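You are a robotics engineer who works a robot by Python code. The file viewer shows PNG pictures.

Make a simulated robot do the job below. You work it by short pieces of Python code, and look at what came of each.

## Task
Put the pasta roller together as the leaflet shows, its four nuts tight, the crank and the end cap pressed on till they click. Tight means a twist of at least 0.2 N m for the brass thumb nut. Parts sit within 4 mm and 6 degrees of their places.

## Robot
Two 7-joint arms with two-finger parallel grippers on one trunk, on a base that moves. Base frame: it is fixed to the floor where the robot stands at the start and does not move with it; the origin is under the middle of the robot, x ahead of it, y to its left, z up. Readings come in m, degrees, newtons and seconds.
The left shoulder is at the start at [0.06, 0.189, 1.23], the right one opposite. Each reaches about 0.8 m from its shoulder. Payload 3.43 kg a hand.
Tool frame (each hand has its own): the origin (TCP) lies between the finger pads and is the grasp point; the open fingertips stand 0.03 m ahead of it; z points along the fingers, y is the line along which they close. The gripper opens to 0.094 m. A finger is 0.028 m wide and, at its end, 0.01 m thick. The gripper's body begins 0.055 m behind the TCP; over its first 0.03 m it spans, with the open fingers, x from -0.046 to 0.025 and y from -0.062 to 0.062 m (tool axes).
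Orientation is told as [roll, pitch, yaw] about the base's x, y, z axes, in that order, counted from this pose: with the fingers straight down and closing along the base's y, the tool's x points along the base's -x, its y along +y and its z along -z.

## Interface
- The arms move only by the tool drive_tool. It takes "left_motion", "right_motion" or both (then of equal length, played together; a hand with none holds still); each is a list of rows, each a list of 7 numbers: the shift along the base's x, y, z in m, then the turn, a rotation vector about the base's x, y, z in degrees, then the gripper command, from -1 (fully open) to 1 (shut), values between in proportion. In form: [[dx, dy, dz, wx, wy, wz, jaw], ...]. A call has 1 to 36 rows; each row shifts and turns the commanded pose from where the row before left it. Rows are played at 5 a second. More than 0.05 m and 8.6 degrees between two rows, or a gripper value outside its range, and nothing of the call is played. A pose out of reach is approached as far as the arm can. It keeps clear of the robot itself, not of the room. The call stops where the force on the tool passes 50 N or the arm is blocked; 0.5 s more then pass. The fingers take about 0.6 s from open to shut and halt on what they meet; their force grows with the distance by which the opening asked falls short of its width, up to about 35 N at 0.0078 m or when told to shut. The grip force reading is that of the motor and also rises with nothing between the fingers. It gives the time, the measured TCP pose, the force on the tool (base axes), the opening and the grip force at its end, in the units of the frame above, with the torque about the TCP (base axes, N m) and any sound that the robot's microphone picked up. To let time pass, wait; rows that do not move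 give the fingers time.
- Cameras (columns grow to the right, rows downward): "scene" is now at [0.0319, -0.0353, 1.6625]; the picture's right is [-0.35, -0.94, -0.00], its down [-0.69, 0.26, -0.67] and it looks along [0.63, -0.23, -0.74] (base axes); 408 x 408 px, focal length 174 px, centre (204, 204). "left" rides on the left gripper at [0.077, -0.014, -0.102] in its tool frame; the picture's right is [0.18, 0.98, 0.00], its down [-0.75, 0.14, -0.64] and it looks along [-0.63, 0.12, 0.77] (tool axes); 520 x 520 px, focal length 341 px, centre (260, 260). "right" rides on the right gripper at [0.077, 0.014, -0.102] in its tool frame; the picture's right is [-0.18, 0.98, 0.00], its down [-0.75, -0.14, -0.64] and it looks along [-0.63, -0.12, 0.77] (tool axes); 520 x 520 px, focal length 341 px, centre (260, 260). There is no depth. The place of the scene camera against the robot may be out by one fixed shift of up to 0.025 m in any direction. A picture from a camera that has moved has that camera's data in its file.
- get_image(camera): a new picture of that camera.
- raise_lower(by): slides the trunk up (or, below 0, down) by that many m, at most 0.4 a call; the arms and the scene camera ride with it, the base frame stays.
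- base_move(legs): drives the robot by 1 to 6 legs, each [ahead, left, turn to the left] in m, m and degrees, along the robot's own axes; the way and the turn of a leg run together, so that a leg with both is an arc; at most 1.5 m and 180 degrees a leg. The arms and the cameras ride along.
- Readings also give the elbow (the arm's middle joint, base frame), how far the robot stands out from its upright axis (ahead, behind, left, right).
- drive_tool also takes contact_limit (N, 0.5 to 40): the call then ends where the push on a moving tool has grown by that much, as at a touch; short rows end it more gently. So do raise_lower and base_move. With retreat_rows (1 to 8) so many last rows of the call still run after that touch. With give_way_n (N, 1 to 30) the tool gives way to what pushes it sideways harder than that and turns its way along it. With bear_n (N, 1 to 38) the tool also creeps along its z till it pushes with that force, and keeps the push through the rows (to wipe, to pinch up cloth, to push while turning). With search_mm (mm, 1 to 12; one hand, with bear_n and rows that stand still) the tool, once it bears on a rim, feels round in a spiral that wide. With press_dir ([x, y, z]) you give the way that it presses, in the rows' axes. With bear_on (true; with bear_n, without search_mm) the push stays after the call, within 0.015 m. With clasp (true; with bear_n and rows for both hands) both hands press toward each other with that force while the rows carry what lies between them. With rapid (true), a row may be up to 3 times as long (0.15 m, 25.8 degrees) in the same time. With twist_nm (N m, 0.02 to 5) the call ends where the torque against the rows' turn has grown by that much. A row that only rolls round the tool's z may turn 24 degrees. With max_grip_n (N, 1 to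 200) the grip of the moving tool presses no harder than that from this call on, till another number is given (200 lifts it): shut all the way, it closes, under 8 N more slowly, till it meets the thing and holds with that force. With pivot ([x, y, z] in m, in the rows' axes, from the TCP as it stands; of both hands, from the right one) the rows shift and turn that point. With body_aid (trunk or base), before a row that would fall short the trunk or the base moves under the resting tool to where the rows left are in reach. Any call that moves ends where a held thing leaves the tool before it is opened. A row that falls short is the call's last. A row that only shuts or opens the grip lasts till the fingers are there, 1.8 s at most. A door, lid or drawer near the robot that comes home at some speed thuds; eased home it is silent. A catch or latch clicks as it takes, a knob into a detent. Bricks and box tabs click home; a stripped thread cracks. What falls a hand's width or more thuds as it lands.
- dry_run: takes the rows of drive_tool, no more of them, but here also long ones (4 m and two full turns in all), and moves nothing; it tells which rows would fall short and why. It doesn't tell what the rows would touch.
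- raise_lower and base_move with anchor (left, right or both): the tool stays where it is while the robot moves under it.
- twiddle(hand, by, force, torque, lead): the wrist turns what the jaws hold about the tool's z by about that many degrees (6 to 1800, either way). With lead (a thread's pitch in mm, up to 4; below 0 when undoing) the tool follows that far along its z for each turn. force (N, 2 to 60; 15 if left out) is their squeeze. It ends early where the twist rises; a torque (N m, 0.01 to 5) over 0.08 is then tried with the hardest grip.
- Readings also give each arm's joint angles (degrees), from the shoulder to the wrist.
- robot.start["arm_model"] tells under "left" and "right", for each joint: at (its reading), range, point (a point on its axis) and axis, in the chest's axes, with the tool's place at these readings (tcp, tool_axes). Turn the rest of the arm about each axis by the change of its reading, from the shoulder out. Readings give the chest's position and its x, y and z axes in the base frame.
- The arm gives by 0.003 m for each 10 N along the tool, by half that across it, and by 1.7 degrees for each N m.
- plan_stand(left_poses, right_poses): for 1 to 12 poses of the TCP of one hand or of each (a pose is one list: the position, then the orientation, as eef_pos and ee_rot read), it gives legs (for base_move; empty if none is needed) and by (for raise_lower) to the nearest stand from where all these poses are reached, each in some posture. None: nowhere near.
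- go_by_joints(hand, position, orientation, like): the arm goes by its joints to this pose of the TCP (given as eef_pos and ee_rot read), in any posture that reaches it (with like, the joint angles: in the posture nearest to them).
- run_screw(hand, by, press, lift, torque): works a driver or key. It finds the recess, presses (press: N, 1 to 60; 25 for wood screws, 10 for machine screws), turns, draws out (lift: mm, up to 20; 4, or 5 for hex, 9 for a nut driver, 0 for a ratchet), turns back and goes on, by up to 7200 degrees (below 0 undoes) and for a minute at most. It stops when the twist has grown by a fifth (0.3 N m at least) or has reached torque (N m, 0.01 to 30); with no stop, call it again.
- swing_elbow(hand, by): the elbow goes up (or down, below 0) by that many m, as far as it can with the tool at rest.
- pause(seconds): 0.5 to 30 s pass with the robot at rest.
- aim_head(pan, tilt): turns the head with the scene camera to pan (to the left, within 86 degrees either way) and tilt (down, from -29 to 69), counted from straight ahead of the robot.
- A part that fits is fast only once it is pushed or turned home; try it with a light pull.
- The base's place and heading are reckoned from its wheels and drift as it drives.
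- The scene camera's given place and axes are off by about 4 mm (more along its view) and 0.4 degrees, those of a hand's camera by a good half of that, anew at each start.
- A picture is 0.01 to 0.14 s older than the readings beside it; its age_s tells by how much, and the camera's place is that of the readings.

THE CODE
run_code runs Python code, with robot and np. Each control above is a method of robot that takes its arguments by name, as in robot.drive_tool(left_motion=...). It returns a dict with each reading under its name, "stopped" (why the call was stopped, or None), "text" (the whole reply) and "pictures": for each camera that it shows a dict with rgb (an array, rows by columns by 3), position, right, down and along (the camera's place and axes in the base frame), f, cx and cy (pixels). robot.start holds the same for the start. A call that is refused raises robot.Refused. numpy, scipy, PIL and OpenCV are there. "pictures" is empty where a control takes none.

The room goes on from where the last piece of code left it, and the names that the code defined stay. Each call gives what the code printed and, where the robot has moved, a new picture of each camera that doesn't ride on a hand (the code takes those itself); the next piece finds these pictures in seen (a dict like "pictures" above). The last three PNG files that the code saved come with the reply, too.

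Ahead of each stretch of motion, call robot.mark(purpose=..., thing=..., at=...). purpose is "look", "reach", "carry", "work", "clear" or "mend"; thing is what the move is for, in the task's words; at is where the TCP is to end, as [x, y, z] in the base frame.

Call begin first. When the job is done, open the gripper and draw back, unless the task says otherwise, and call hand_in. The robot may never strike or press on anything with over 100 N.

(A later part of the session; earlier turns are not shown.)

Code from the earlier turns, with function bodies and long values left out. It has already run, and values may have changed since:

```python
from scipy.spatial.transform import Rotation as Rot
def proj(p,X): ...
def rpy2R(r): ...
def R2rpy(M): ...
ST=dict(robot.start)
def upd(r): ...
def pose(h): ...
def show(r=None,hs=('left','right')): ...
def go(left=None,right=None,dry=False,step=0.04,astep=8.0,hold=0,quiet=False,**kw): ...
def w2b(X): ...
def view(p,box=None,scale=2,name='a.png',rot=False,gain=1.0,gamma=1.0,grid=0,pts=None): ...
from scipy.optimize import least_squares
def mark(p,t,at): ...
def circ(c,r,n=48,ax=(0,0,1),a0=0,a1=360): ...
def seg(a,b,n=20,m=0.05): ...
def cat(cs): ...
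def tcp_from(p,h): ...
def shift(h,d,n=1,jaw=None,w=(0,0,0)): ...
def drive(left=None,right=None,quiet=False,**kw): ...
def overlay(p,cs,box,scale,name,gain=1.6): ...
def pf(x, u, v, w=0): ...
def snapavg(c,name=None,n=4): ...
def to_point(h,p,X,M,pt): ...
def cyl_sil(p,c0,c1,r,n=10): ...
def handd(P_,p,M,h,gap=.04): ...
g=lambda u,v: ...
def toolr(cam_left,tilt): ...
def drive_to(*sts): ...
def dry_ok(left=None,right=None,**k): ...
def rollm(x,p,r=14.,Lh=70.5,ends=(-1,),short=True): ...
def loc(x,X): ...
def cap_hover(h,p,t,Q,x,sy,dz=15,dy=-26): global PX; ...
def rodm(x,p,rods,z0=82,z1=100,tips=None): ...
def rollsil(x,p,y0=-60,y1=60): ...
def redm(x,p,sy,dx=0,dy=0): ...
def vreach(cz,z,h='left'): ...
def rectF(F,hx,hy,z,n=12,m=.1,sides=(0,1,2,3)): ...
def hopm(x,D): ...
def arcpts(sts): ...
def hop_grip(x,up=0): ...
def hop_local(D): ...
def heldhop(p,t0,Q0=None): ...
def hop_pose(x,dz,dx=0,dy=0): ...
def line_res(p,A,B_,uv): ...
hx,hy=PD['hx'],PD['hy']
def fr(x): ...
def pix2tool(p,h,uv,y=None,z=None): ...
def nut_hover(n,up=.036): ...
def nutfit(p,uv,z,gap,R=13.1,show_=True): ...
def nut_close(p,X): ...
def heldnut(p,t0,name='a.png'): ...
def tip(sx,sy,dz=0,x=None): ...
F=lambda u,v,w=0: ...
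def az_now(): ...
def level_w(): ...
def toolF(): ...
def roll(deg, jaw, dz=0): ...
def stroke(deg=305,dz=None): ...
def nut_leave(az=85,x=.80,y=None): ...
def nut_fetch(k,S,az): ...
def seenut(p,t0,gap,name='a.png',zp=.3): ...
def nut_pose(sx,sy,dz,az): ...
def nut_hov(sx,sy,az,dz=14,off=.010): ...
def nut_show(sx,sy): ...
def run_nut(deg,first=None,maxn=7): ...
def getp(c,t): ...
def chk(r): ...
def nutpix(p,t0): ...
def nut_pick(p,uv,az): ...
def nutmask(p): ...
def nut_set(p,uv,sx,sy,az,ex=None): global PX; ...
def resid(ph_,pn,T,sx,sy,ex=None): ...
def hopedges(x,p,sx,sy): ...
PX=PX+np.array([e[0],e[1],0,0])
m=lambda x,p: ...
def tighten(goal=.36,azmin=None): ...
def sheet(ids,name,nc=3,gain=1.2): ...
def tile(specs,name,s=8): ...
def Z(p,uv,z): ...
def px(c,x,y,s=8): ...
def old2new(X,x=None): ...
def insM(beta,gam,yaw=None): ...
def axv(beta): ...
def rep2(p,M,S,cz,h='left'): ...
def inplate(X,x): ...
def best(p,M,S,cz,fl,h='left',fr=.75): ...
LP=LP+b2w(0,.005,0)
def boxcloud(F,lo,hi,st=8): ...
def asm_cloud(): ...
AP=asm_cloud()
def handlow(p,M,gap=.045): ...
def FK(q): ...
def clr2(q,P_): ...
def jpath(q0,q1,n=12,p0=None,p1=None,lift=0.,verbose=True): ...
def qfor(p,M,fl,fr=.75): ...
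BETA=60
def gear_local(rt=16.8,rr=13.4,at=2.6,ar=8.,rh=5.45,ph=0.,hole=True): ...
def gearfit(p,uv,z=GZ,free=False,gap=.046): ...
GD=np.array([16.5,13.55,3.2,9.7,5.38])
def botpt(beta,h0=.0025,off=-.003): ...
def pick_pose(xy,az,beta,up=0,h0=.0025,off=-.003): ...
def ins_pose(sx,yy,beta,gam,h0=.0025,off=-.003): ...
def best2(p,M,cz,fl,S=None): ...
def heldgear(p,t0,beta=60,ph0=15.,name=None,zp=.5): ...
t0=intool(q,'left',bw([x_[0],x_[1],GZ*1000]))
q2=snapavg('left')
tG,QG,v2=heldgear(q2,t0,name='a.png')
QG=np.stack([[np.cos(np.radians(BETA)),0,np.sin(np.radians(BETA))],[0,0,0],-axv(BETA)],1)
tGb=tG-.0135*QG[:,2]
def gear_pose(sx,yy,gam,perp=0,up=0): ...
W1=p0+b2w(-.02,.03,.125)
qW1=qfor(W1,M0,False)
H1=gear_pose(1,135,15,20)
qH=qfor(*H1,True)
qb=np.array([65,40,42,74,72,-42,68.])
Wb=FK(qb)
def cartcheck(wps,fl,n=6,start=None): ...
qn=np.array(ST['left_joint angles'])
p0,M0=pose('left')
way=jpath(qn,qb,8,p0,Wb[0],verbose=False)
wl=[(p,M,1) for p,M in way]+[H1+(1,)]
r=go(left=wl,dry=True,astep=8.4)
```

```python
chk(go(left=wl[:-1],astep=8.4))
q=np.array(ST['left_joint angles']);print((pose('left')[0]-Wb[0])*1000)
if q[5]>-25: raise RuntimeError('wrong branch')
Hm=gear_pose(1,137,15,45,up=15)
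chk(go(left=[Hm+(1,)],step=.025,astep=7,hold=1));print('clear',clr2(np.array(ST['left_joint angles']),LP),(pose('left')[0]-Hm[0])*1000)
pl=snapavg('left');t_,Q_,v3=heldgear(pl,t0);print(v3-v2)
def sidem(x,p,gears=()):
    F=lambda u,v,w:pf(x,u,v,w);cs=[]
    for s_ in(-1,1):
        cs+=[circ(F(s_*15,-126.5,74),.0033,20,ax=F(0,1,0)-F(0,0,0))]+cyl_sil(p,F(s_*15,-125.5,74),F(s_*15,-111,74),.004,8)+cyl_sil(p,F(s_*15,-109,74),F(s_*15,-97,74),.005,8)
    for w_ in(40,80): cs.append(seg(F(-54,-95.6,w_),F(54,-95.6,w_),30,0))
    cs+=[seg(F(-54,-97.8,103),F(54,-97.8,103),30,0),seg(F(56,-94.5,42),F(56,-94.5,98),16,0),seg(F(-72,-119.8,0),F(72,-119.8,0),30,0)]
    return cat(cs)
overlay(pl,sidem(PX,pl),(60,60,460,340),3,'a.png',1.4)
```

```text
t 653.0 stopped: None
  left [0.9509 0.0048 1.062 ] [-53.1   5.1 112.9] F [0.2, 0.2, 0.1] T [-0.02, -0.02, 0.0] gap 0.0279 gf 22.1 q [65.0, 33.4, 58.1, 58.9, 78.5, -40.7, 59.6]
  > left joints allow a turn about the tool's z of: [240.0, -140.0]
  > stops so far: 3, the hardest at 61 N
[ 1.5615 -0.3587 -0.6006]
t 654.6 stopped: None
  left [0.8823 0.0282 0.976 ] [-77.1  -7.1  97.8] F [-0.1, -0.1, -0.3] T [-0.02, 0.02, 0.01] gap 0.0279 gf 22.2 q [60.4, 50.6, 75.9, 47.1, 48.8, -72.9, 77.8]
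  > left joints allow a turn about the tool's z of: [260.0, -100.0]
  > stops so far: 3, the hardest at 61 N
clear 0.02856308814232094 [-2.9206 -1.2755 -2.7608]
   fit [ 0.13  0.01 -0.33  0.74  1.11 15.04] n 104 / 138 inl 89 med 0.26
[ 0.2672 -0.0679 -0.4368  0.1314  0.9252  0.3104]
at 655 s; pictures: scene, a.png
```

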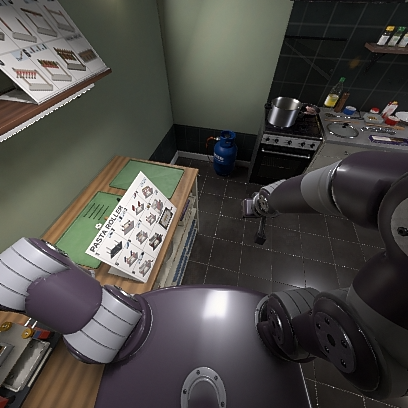

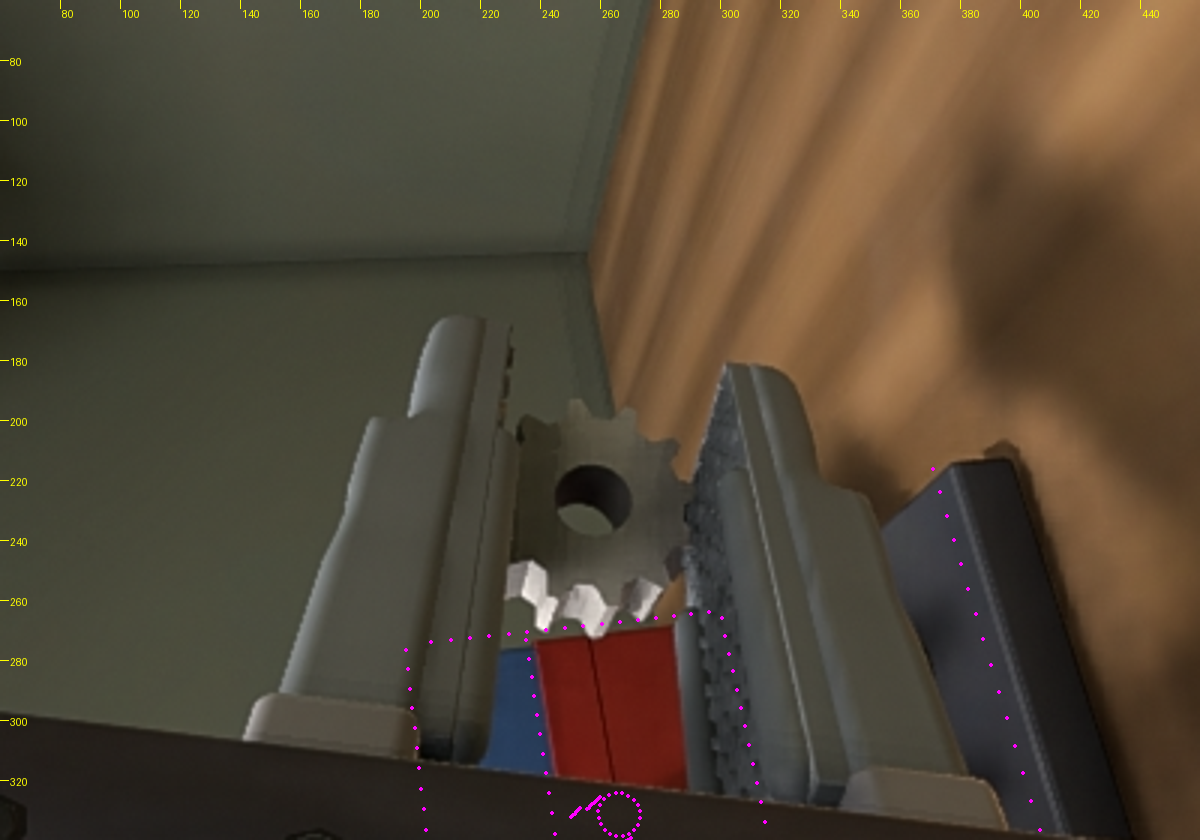

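```python
def gear_move(p,sx,yy,gam,perp=0,up=0):
    g=np.radians(gam);return to_point('left',p,pf(PX,sx*15+perp*np.cos(g),-yy,74-perp*np.sin(g)+up),insM(BETA,gam),tGb)
d,w=gear_move(pl,1,135,15,16,-2);print(w2b(d)*1000,w)
chk(drive(left=shift('left',d,3,w=w)+shift('left',[0,0,0],1)));print('clear',clr2(np.array(ST['left_joint angles']),LP))
pl=snapavg('left');overlay(pl,sidem(PX,pl),(170,150,430,340),5,'a.png',1.6);view(pl,(220,230,310,330),10,'b.png',gain=1.8,grid=10)
```

```text
[-26.1762   4.9791  -7.4434] [ 0.2574 -0.0335  0.2516]
t 655.7 stopped: None
  left [0.8613 0.0413 0.9698] [-77.   -7.8  97.7] F [-0.2, 0.3, -0.7] T [-0.02, -0.01, 0.0] gap 0.0279 gf 22.3 q [59.9, 50.1, 78.7, 48.6, 48.7, -75.5, 80.2]
  > left joints allow a turn about the tool's z of: [260.0, -90.0]
  > stops so far: 3, the hardest at 61 N
clear 0.03043857163374549
at 656 s; pictures: scene, a.png, b.png
```

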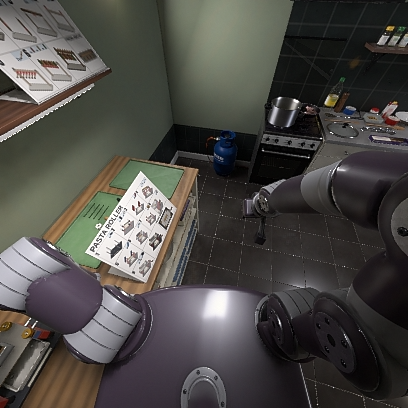

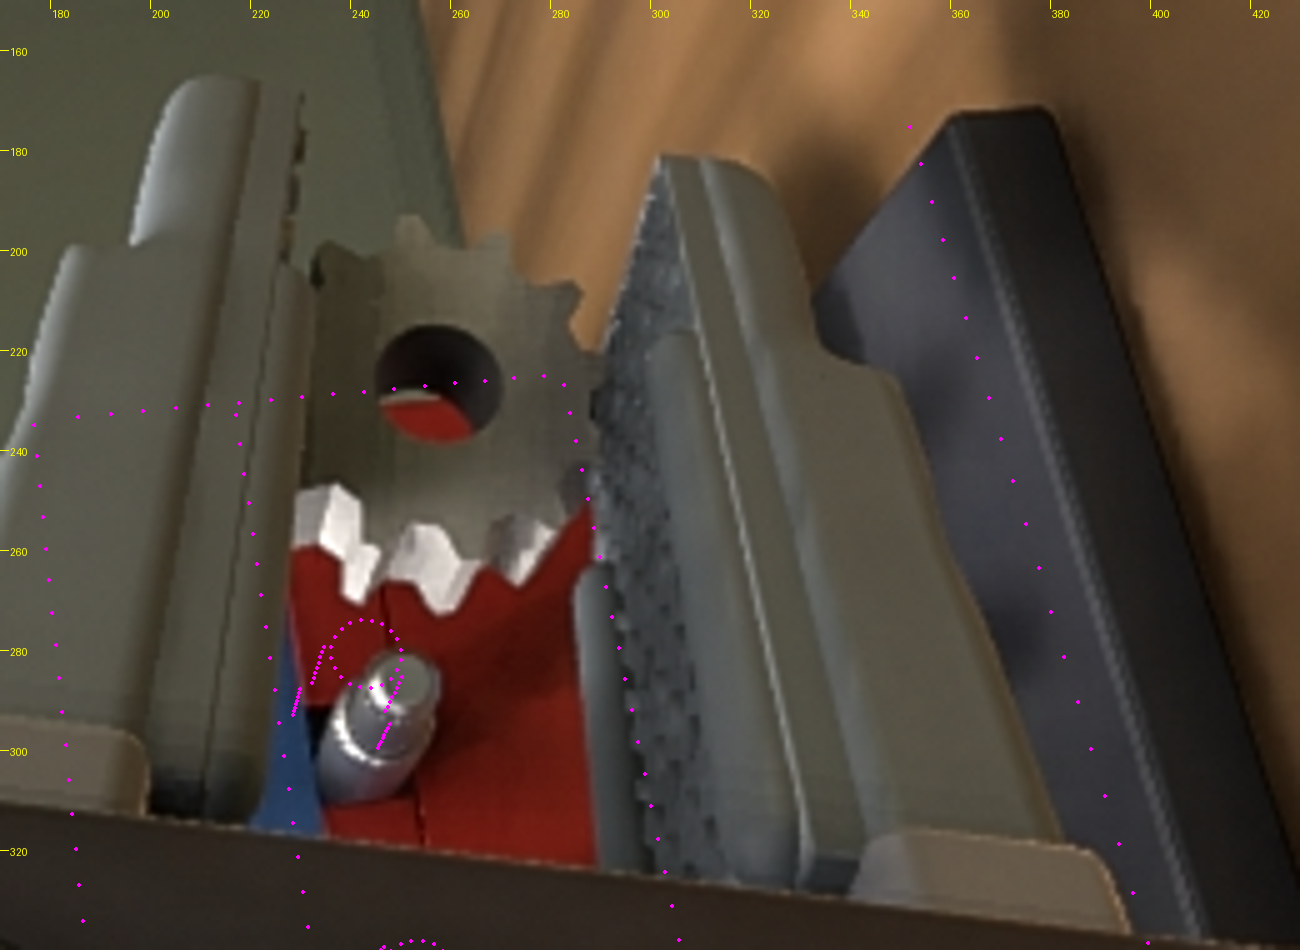

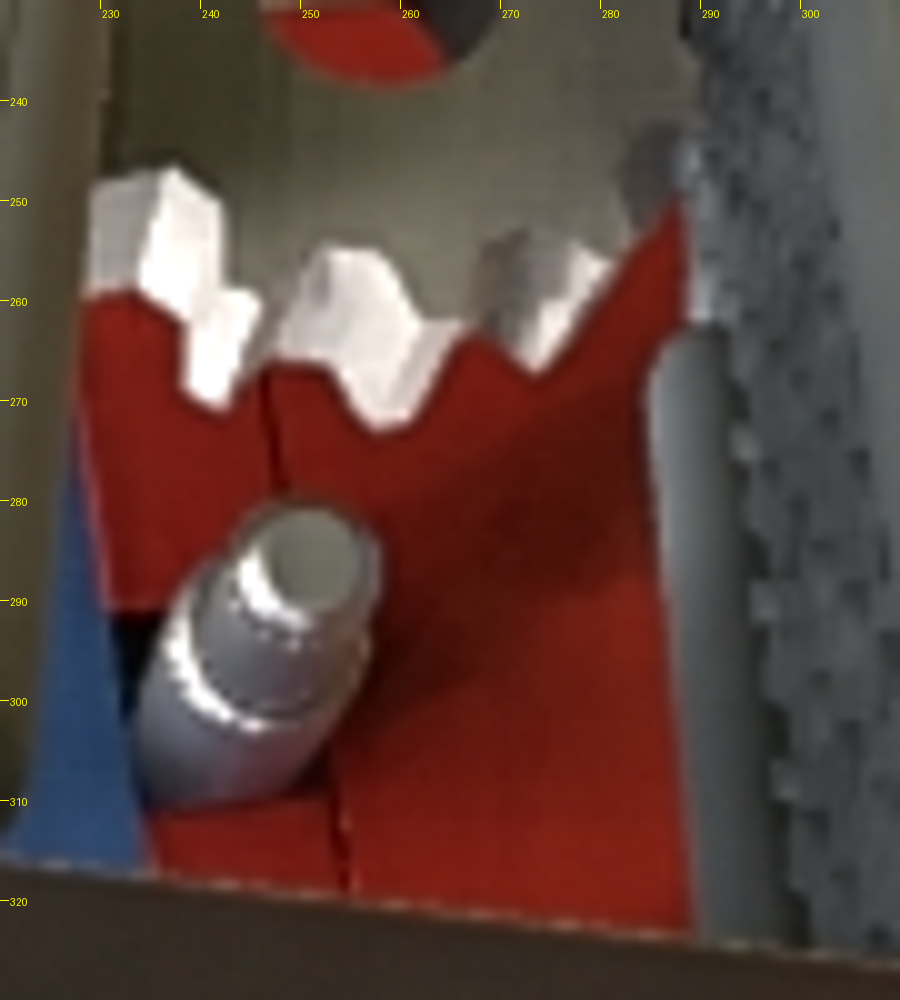

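```python
def fr(v):
    x=np.array([v[0],v[1],PX[2],v[2]]);F=lambda *a:pf(x,*a);r=[]
    for X,uv in[((21,-95.6,80),(230.8,291.2)),((9,-95.6,80),(234,311.5)),((9,-95.6,69),(252.7,309.3)),((hx,-hy,0),(359.8,173))]: r+=list(proj(pl,F(*X))-uv)
    for A,B_,uvs in[((-hx,-hy,0),(hx,-hy,0),[(409.5,337)]),((hx,-hy,0),(hx,hy,0),[(333,208)]),((56,-94,42),(56,-94,98),[(255,230)])]:
        for uv in uvs: r.append(line_res(pl,F(*A),F(*B_),uv))
    r+=list(proj(pl,F(15+v[3],-v[4],74))-(251.3,285.7));r+=[v[3]*.5,(v[4]-126.5)*.3];return np.array(r)
s=least_squares(fr,[PX[0],PX[1],PX[3],0,126.5]);print(s.x,s.fun.round(1),PX)
xs=np.array([s.x[0],s.x[1],PX[2],s.x[2]])
def shaftm(v,p):
    x=np.array([v[0],v[1],PX[2],v[2]]);F=lambda *a:pf(x,*a);ax=F(0,1,0)-F(0,0,0)
    return cat([circ(F(15,-v[3],74),v[4]/1000,20,ax=ax),circ(F(15,-v[3]+1.2,74),.004,20,ax=ax),circ(F(15,-110,74),.0045,20,ax=ax),circ(F(15,-95.6,74),.005,20,ax=ax)])
overlay(pl,cat([shaftm([s.x[0]+s.x[3],s.x[1],s.x[2],s.x[4],2.8],pl),sidem(xs,pl)]),(220,230,310,330),10,'b.png',1.8)
```

```text
[790.1692 471.5812 894.5787  -0.6869 127.0525] [-0.2 -0.7 -0.2  0.8  1.3  0.2 -0.1 -0.4 -0.5 -0.2  0.2 -0.3 -0.  -0.3  0.2] [793.759  475.8483  -2.6429 897.    ]
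at 656 s; pictures: b.png
```

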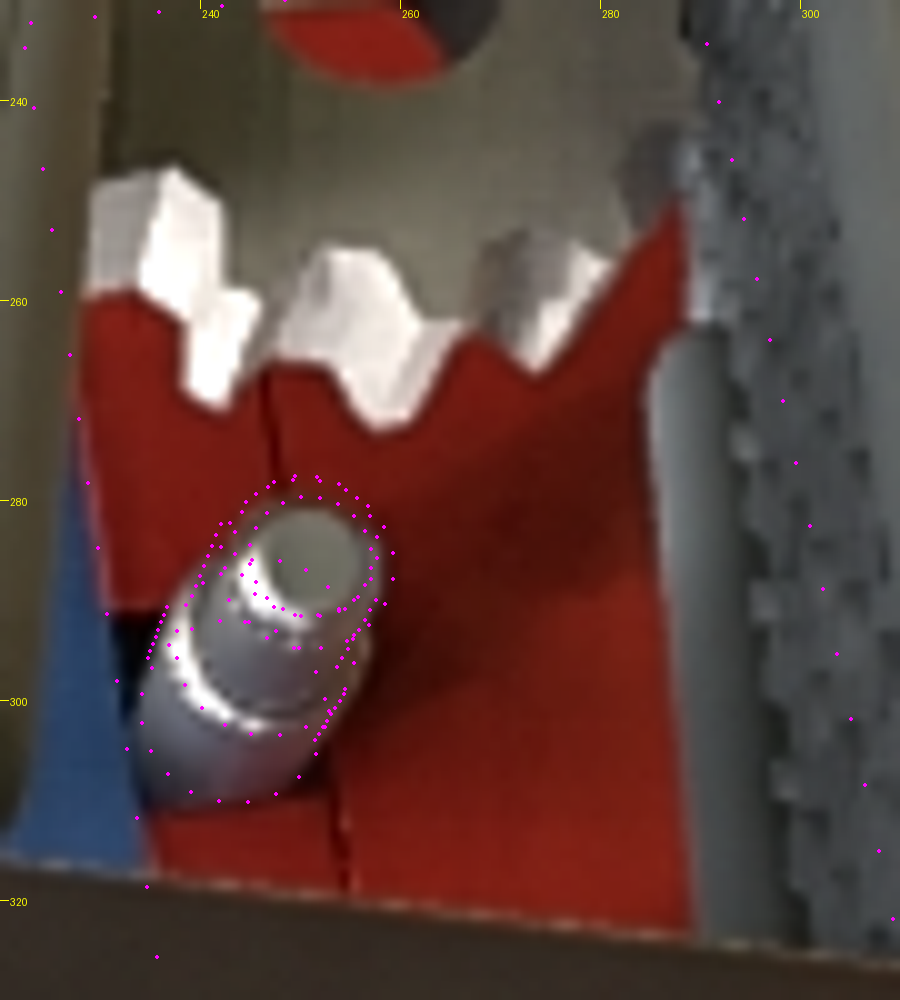

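```python
PXV=PX.copy();PX=xs.copy();PX[0]-=.5
d,w=gear_move(pl,1,132.5,15);print(w2b(d)*1000,w)
chk(drive(left=shift('left',d,2,w=w)+shift('left',[0,0,0],1)));print('clear',clr2(np.array(ST['left_joint angles']),LP))
pl=snapavg('left');a,B=tcp_from(pl,'left')
overlay(pl,cat([shaftm([PX[0],PX[1],PX[3],127,2.5],pl),sidem(PX,pl),circ(a+B@tGb,.0054,24,ax=B@QG[:,2])]),(200,140,420,330),5.5,'a.png',1.6);view(pl,(225,195,295,265),12,'b.png',gain=1.8,grid=10)
d,w=gear_move(pl,1,132.5,15);print(w2b(d)*1000,w)
```

```text
[-21.731   -2.3913   4.5036] [-0.2197  0.0305  0.1584]
t 656.7 stopped: None
  left [0.8405 0.0489 0.9743] [-77.3  -7.5  98.1] F [0.2, -0.3, -1.0] T [-0.01, -0.01, 0.01] gap 0.0279 gf 21.8 q [57.6, 47.4, 81.8, 51.3, 50.8, -77.7, 82.7]
  > left joints allow a turn about the tool's z of: [260.0, -90.0]
  > stops so far: 3, the hardest at 61 N
clear 0.025373697526647157
[ 1.0079 -1.6416 -1.7778] [-0.2467  0.1919 -0.3147]
at 657 s; pictures: scene, a.png, b.png
```

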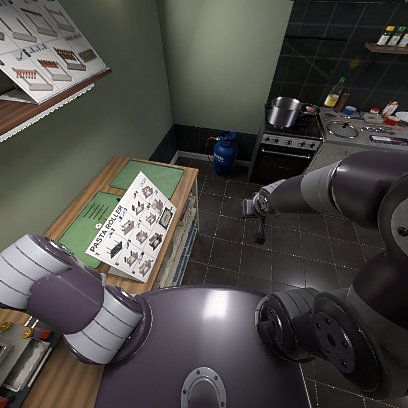

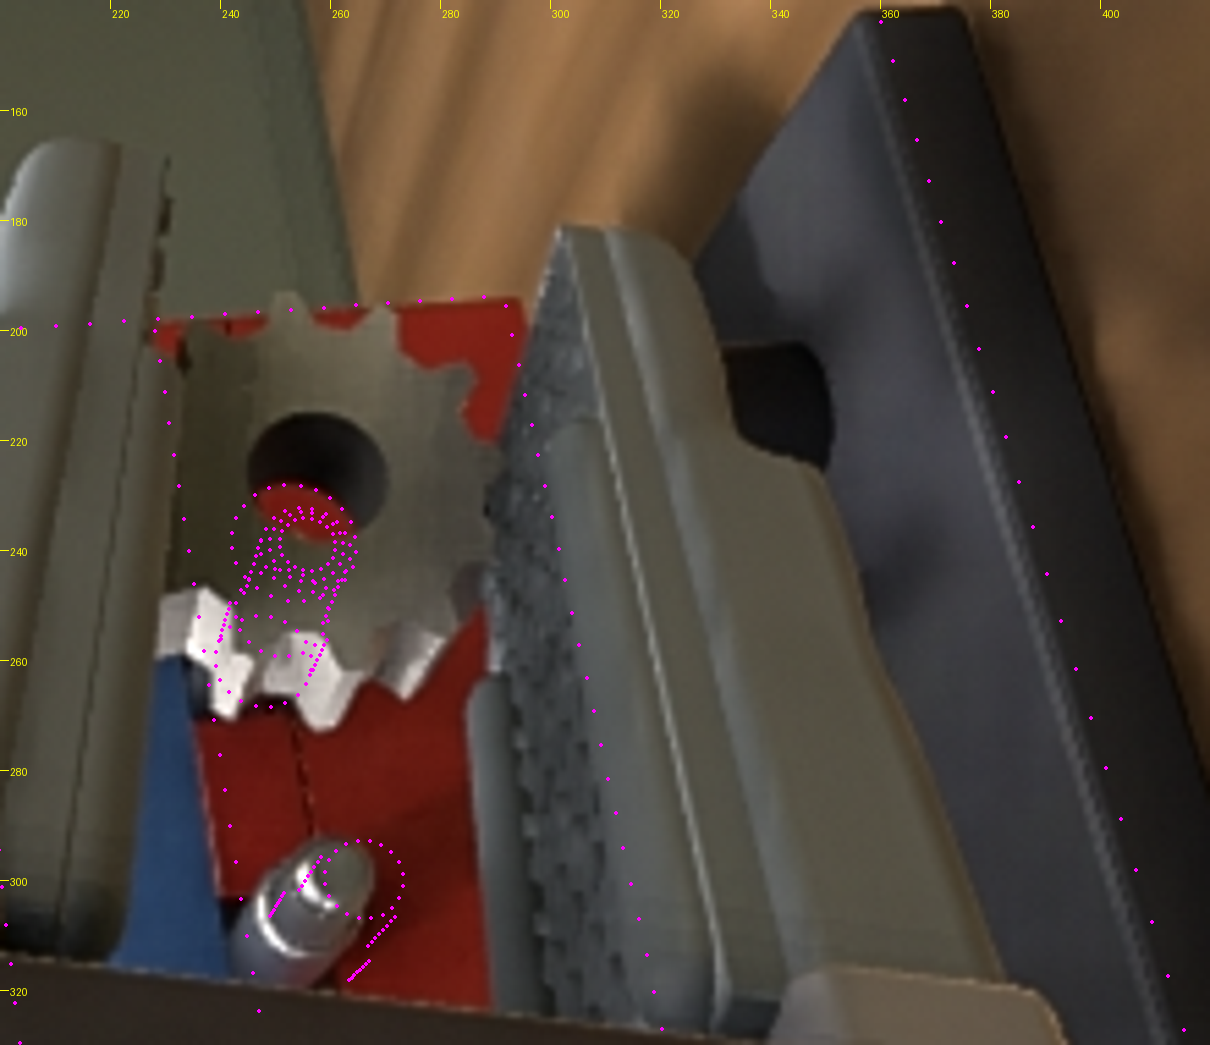

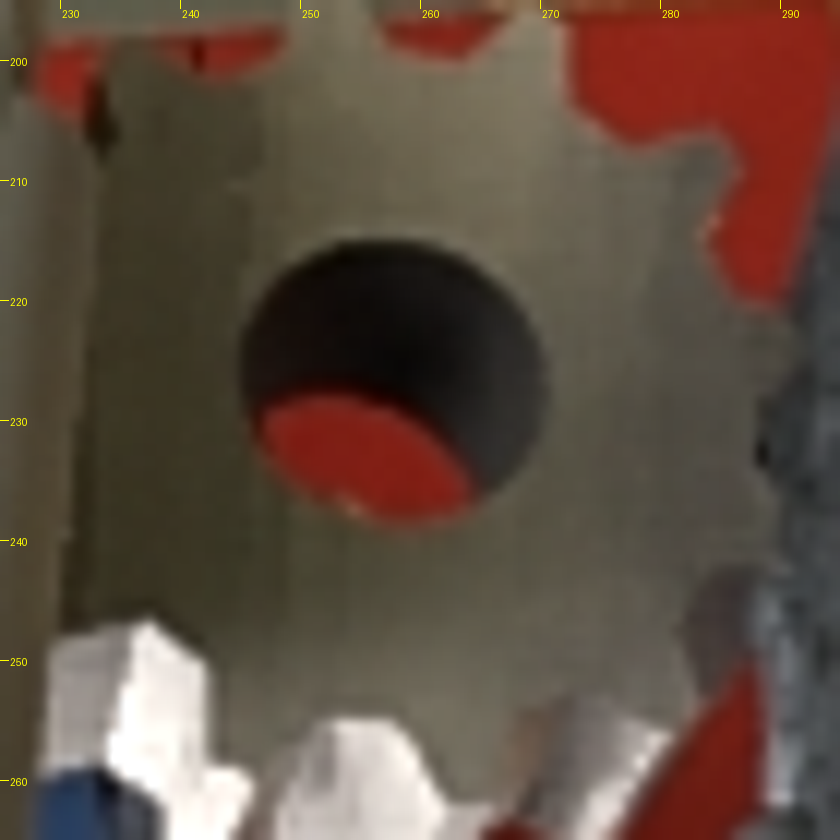

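```python
import inspect
pl=snapavg('left');view(pl,None,2,'a.png',gain=1.2,grid=40)
ps=snapavg('scene');view(ps,None,2.5,'b.png',gain=1.2,grid=40)
view(pl,(190,170,330,320),7,'c.png',gain=1.3,grid=20)
print(gear_move(pl,1,132,15), tGb, BETA)
```

```text
(array([ 0.0006, -0.0014, -0.0018]), array([-0.2467,  0.1919, -0.3147])) [-0.0168  0.0005  0.0271] 60
at 657 s; pictures: a.png, b.png, c.png
```

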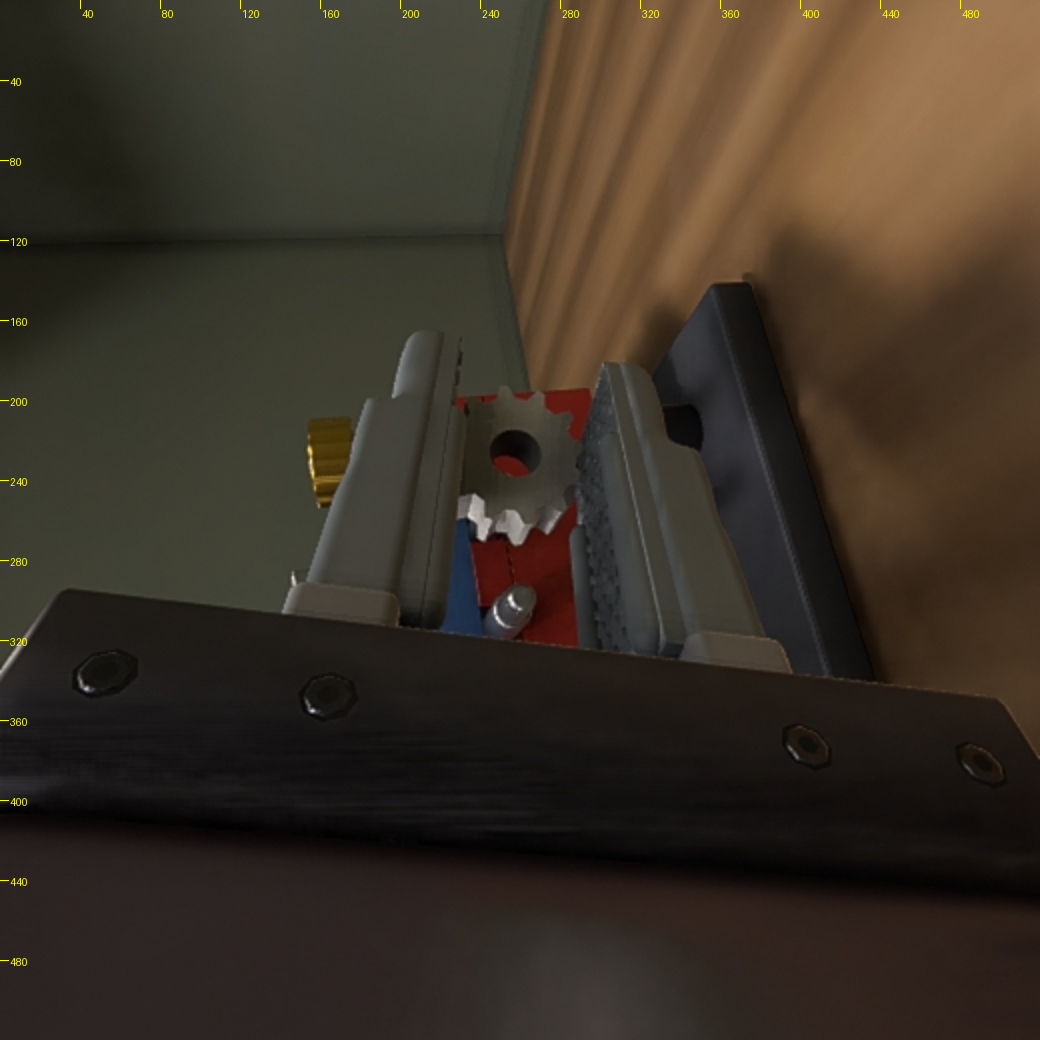

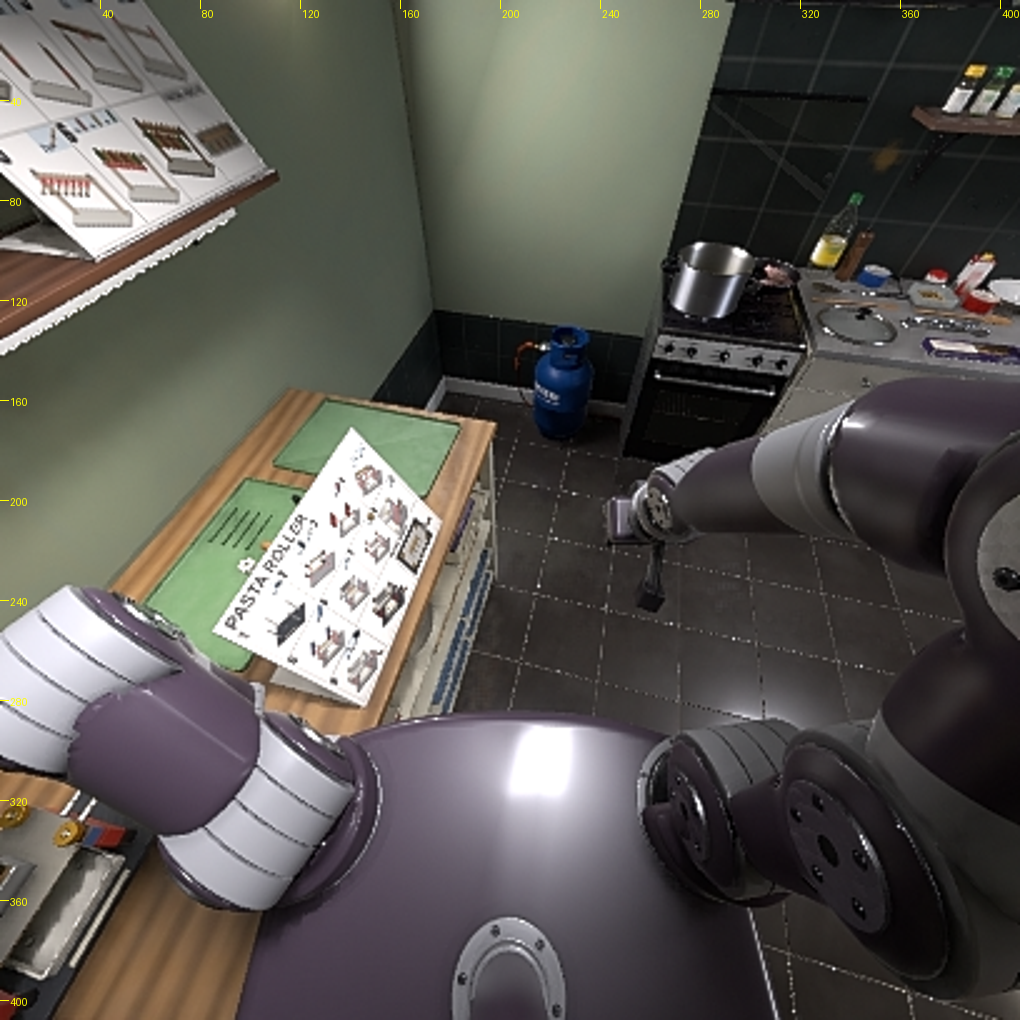

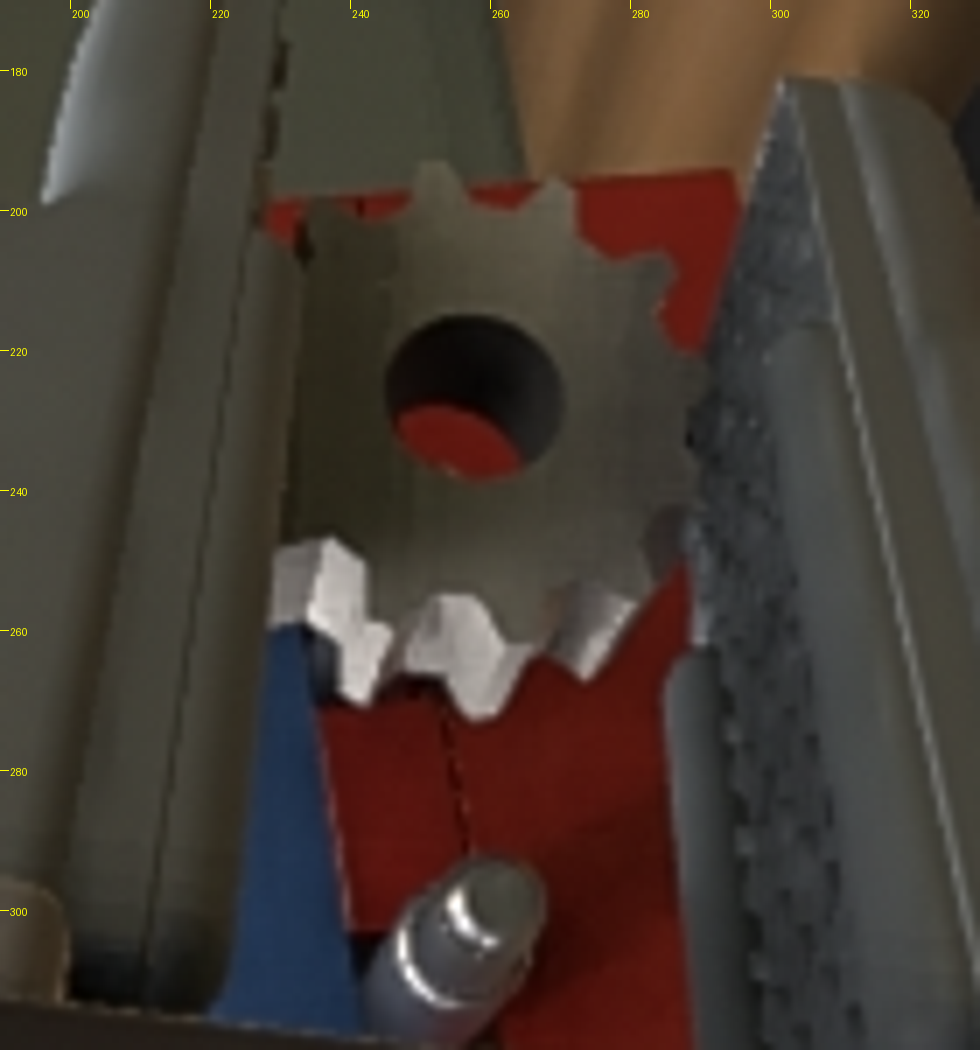

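```python
YP=pf(PX,0,1,0)-pf(PX,0,0,0);YP/=np.linalg.norm(YP);XP=np.cross(YP,[0,0,1.]);print(YP,XP)
P0g=pose('left')[0]
mark('carry','gear on the rear shaft',P0g+YP*.037)
r=drive(left=shift('left',YP*.038,10),contact_limit=6)
d=pose('left')[0]-P0g;print(d@XP,d@YP,d[2]);F=np.array(ST['left_contact_force']);print(F@XP,F@YP,F[2])
pl=snapavg('left');view(pl,(160,140,360,340),5,'a.png',gain=1.3,grid=20)
```

```text
[0.3607 0.9327 0.    ] [ 0.9327 -0.3607  0.    ]
t 658.8 stopped: stopped in row 8 (left hand): the force on the tool changed by as much as was asked; the commanded pose now lies on the row's line, as far along as the tool got
  left [0.8484 0.0687 0.9732] [-77.3  -7.5  98.2] F [-0.5, -1.4, -0.9] T [-0.03, 0.06, -0.03] gap 0.0279 gf 22.4 q [62.7, 46.9, 82.8, 51.8, 45.4, -78.4, 83.5]
  > left joints allow a turn about the tool's z of: [260.0, -90.0]
  > stops so far: 3, the hardest at 61 N
  > stopped in row 8 (left hand): the force on the tool changed by as much as was asked; the commanded pose now lies on the row's line, as far along as the tool got
0.00022644053875680139 0.02131663023750254 -0.001100000000000101
0.03863113480707575 -1.4861048534418817 -0.9
at 659 s; pictures: scene, a.png
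```

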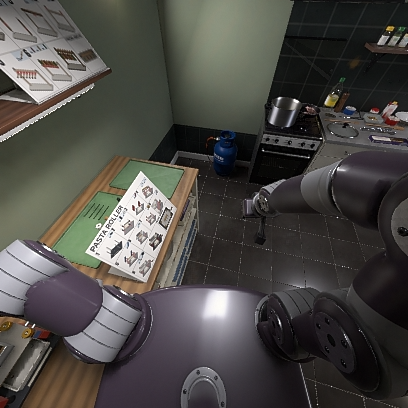

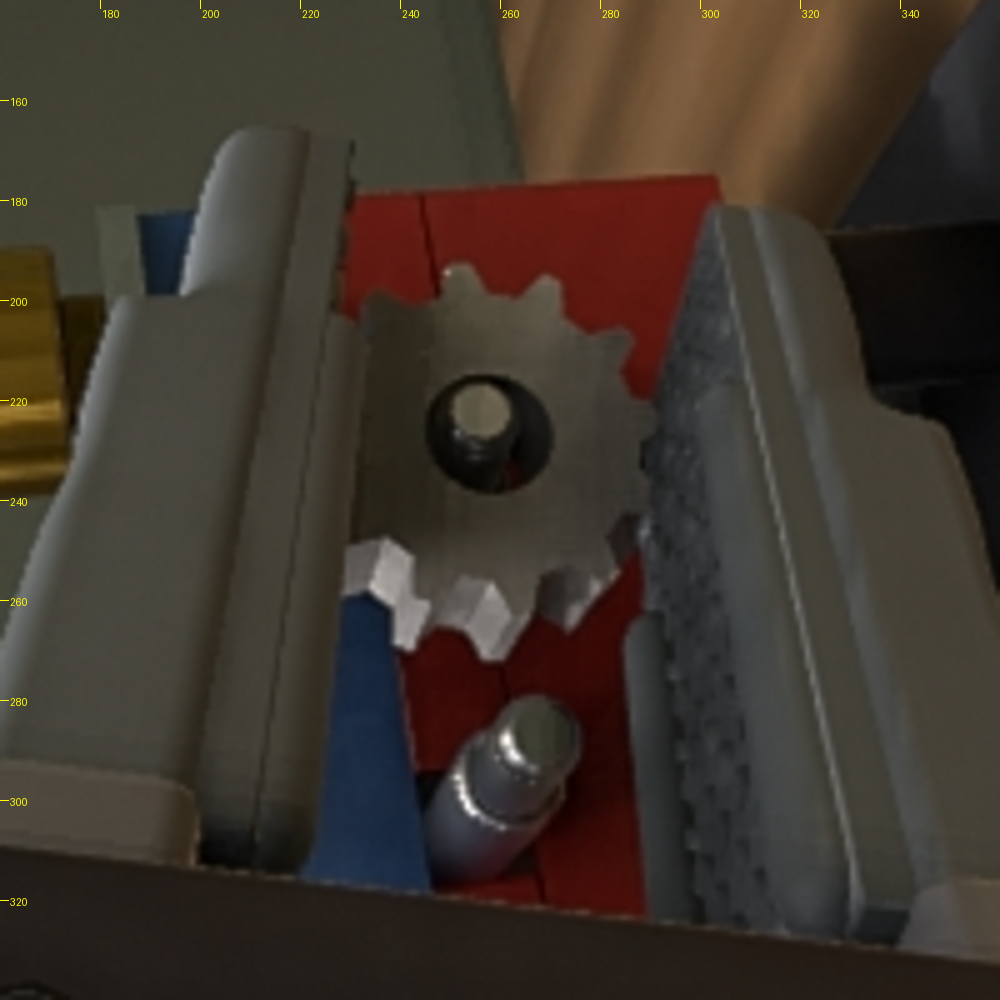

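```python
print(GD,tG,tGb)
t,Q,v=heldgear(pl,tG,60,name='b.png');print(t,v)
a,B=tcp_from(pl,'left')
axw=B@Q[:,2];C=a+B@t
print('axis vs plate',axw@XP,axw@YP,axw[2])
for h in(0,.002,.004,.006):
    print(h,proj(pl,C+axw*h))
print(proj(pl,C+XP*.001)-np.array(proj(pl,C)),proj(pl,C+[0,0,.001])-np.array(proj(pl,C)))
view(pl,(230,195,290,255),16,'a.png',gain=2.0,grid=5)
```

```text
[16.5  13.55  3.2   9.7   5.38] [-0.0051  0.0005  0.0204] [-0.0168  0.0005  0.0271]
   fit [-0.13 -0.01  0.23  0.4  -1.3  15.46] n 100 / 138 inl 92 med 0.22
[-0.005   0.0005  0.0202] [-0.1272 -0.0116  0.2273  0.3951 -1.3014 15.4579]
axis vs plate -0.02248241818778516 -0.9997418652253849 -0.0032777718191617537
0 [257.9818 226.53  ]
0.002 [258.728  224.6448]
0.004 [259.4937 222.7104]
0.006 [260.2797 220.7247]
[-0.3672 -2.0976] [-2.2611  0.1887]
at 659 s; pictures: b.png, a.png
```

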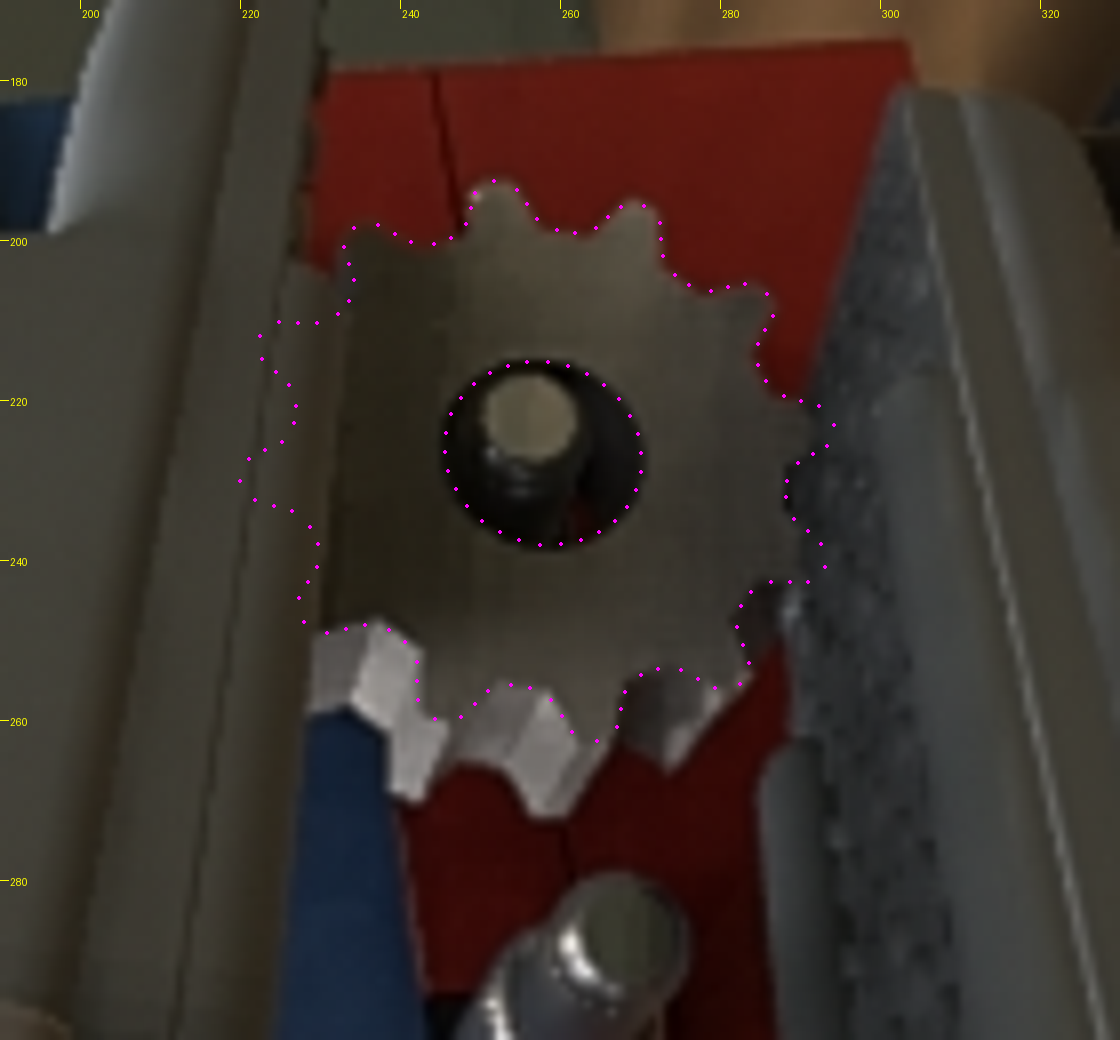

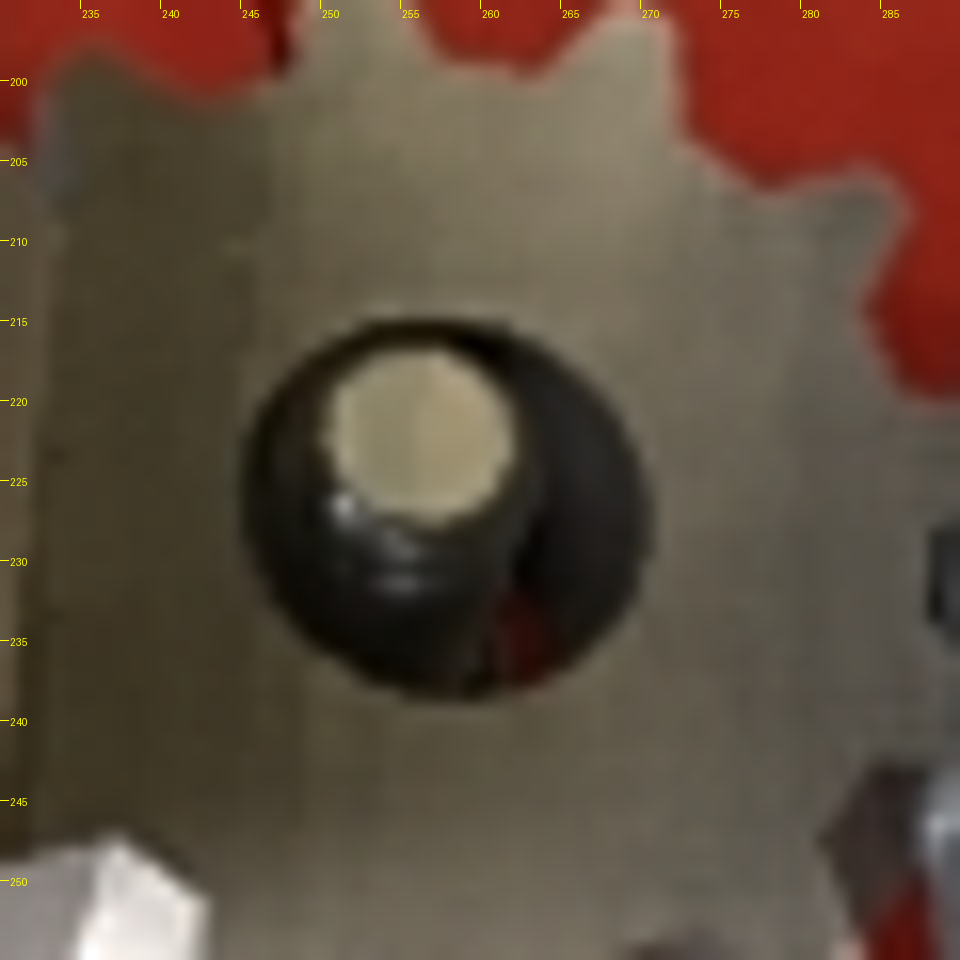

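```python
P1g=pose('left')[0]
rows=shift('left',XP*.0005+np.array([0,0,.0014])-YP*.0004,1)+shift('left',YP*.019,6)
r=drive(left=rows,contact_limit=6)
d=pose('left')[0]-P1g;print(d@XP,d@YP,d[2]);F=np.array(ST['left_contact_force']);print(F@XP,F@YP,F[2])
pl=snapavg('left');view(pl,(160,140,360,340),5,'a.png',gain=1.5,grid=20)
```

```text
t 660.1 stopped: stopped in row 4 (left hand): the force on the tool changed by as much as was asked; the commanded pose now lies on the row's line, as far along as the tool got
  left [0.8494 0.0691 0.9763] [-76.9  -7.4  97.7] F [-0.8, -2.0, -0.5] T [0.03, 0.06, -0.06] gap 0.0279 gf 22.3 q [63.1, 46.3, 83.0, 52.2, 44.6, -78.3, 83.6]
  > left joints allow a turn about the tool's z of: [260.0, -90.0]
  > stops so far: 3, the hardest at 61 N
  > stopped in row 4 (left hand): the force on the tool changed by as much as was asked; the commanded pose now lies on the row's line, as far along as the tool got
0.0007884058014636931 0.0007337685549397653 0.0030999999999999917
-0.024756991416463037 -2.153923650312611 -0.5
at 660 s; pictures: scene, a.png
```

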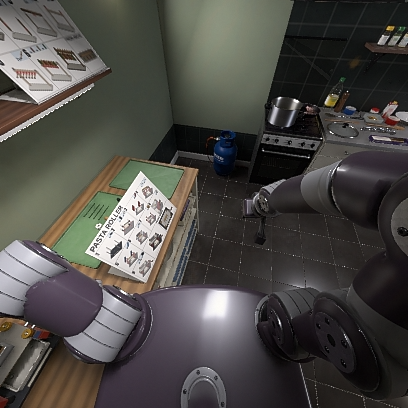

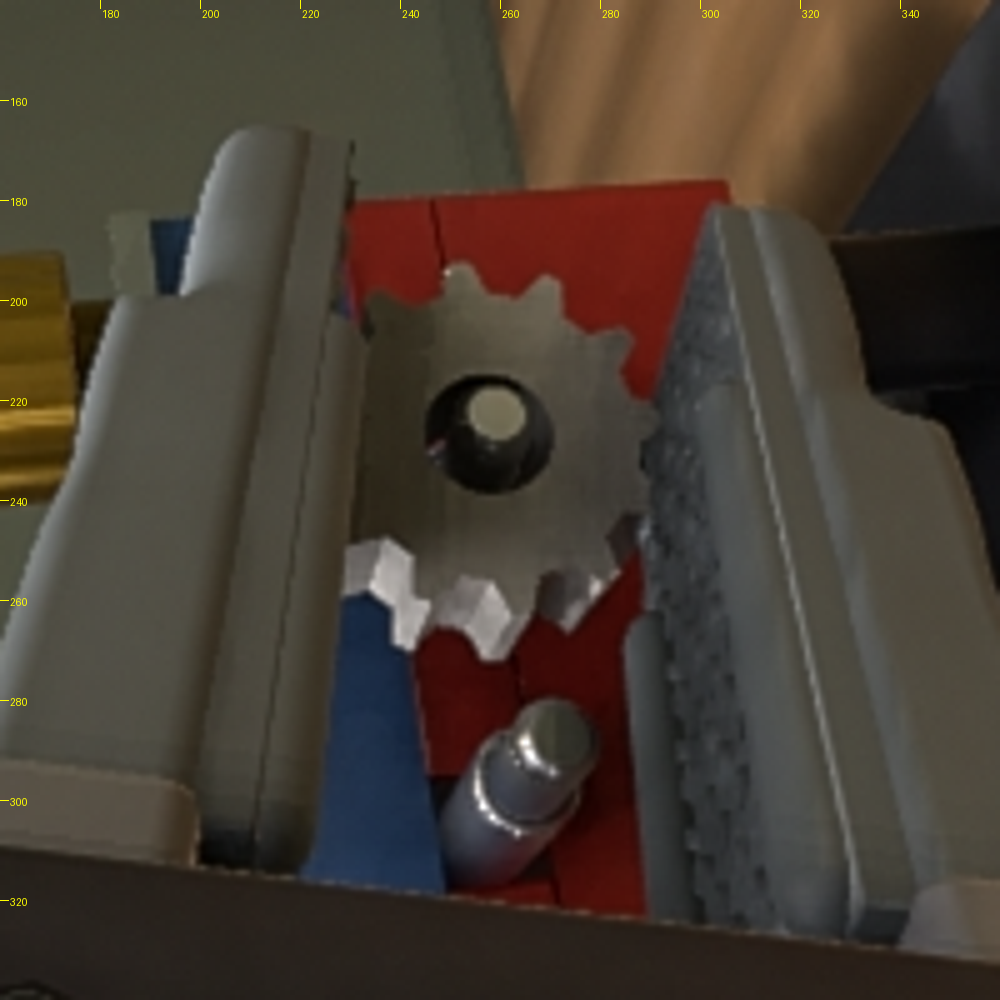

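```python
P1g=pose('left')[0]
rows=shift('left',-XP*.0005+np.array([0,0,-.0002])-YP*.0003,1)+shift('left',YP*.019,6)
r=drive(left=rows,contact_limit=6)
d=pose('left')[0]-P1g;print(d@XP,d@YP,d[2]);F=np.array(ST['left_contact_force']);print(F@XP,F@YP,F[2])
pl=snapavg('left');view(pl,(160,140,360,340),5,'a.png',gain=1.5,grid=20);view(pl,(230,195,290,255),16,'b.png',gain=2.0,grid=5)
```

```text
t 661.4 stopped: stopped in row 4 (left hand): the force on the tool changed by as much as was asked; the commanded pose now lies on the row's line, as far along as the tool got
  left [0.8494 0.0692 0.9765] [-76.9  -7.3  97.7] F [-0.6, -3.4, 0.1] T [-0.03, 0.0, -0.04] gap 0.0279 gf 22.9 q [63.2, 46.1, 83.0, 52.4, 44.6, -78.2, 83.7]
  > left joints allow a turn about the tool's z of: [260.0, -90.0]
  > stops so far: 3, the hardest at 61 N
  > stopped in row 4 (left hand): the force on the tool changed by as much as was asked; the commanded pose now lies on the row's line, as far along as the tool got
-3.606950296157782e-05 9.326838133100252e-05 0.000200000000000089
0.6667528127076117 -3.3875419830234557 0.1
at 661 s; pictures: scene, a.png, b.png
```

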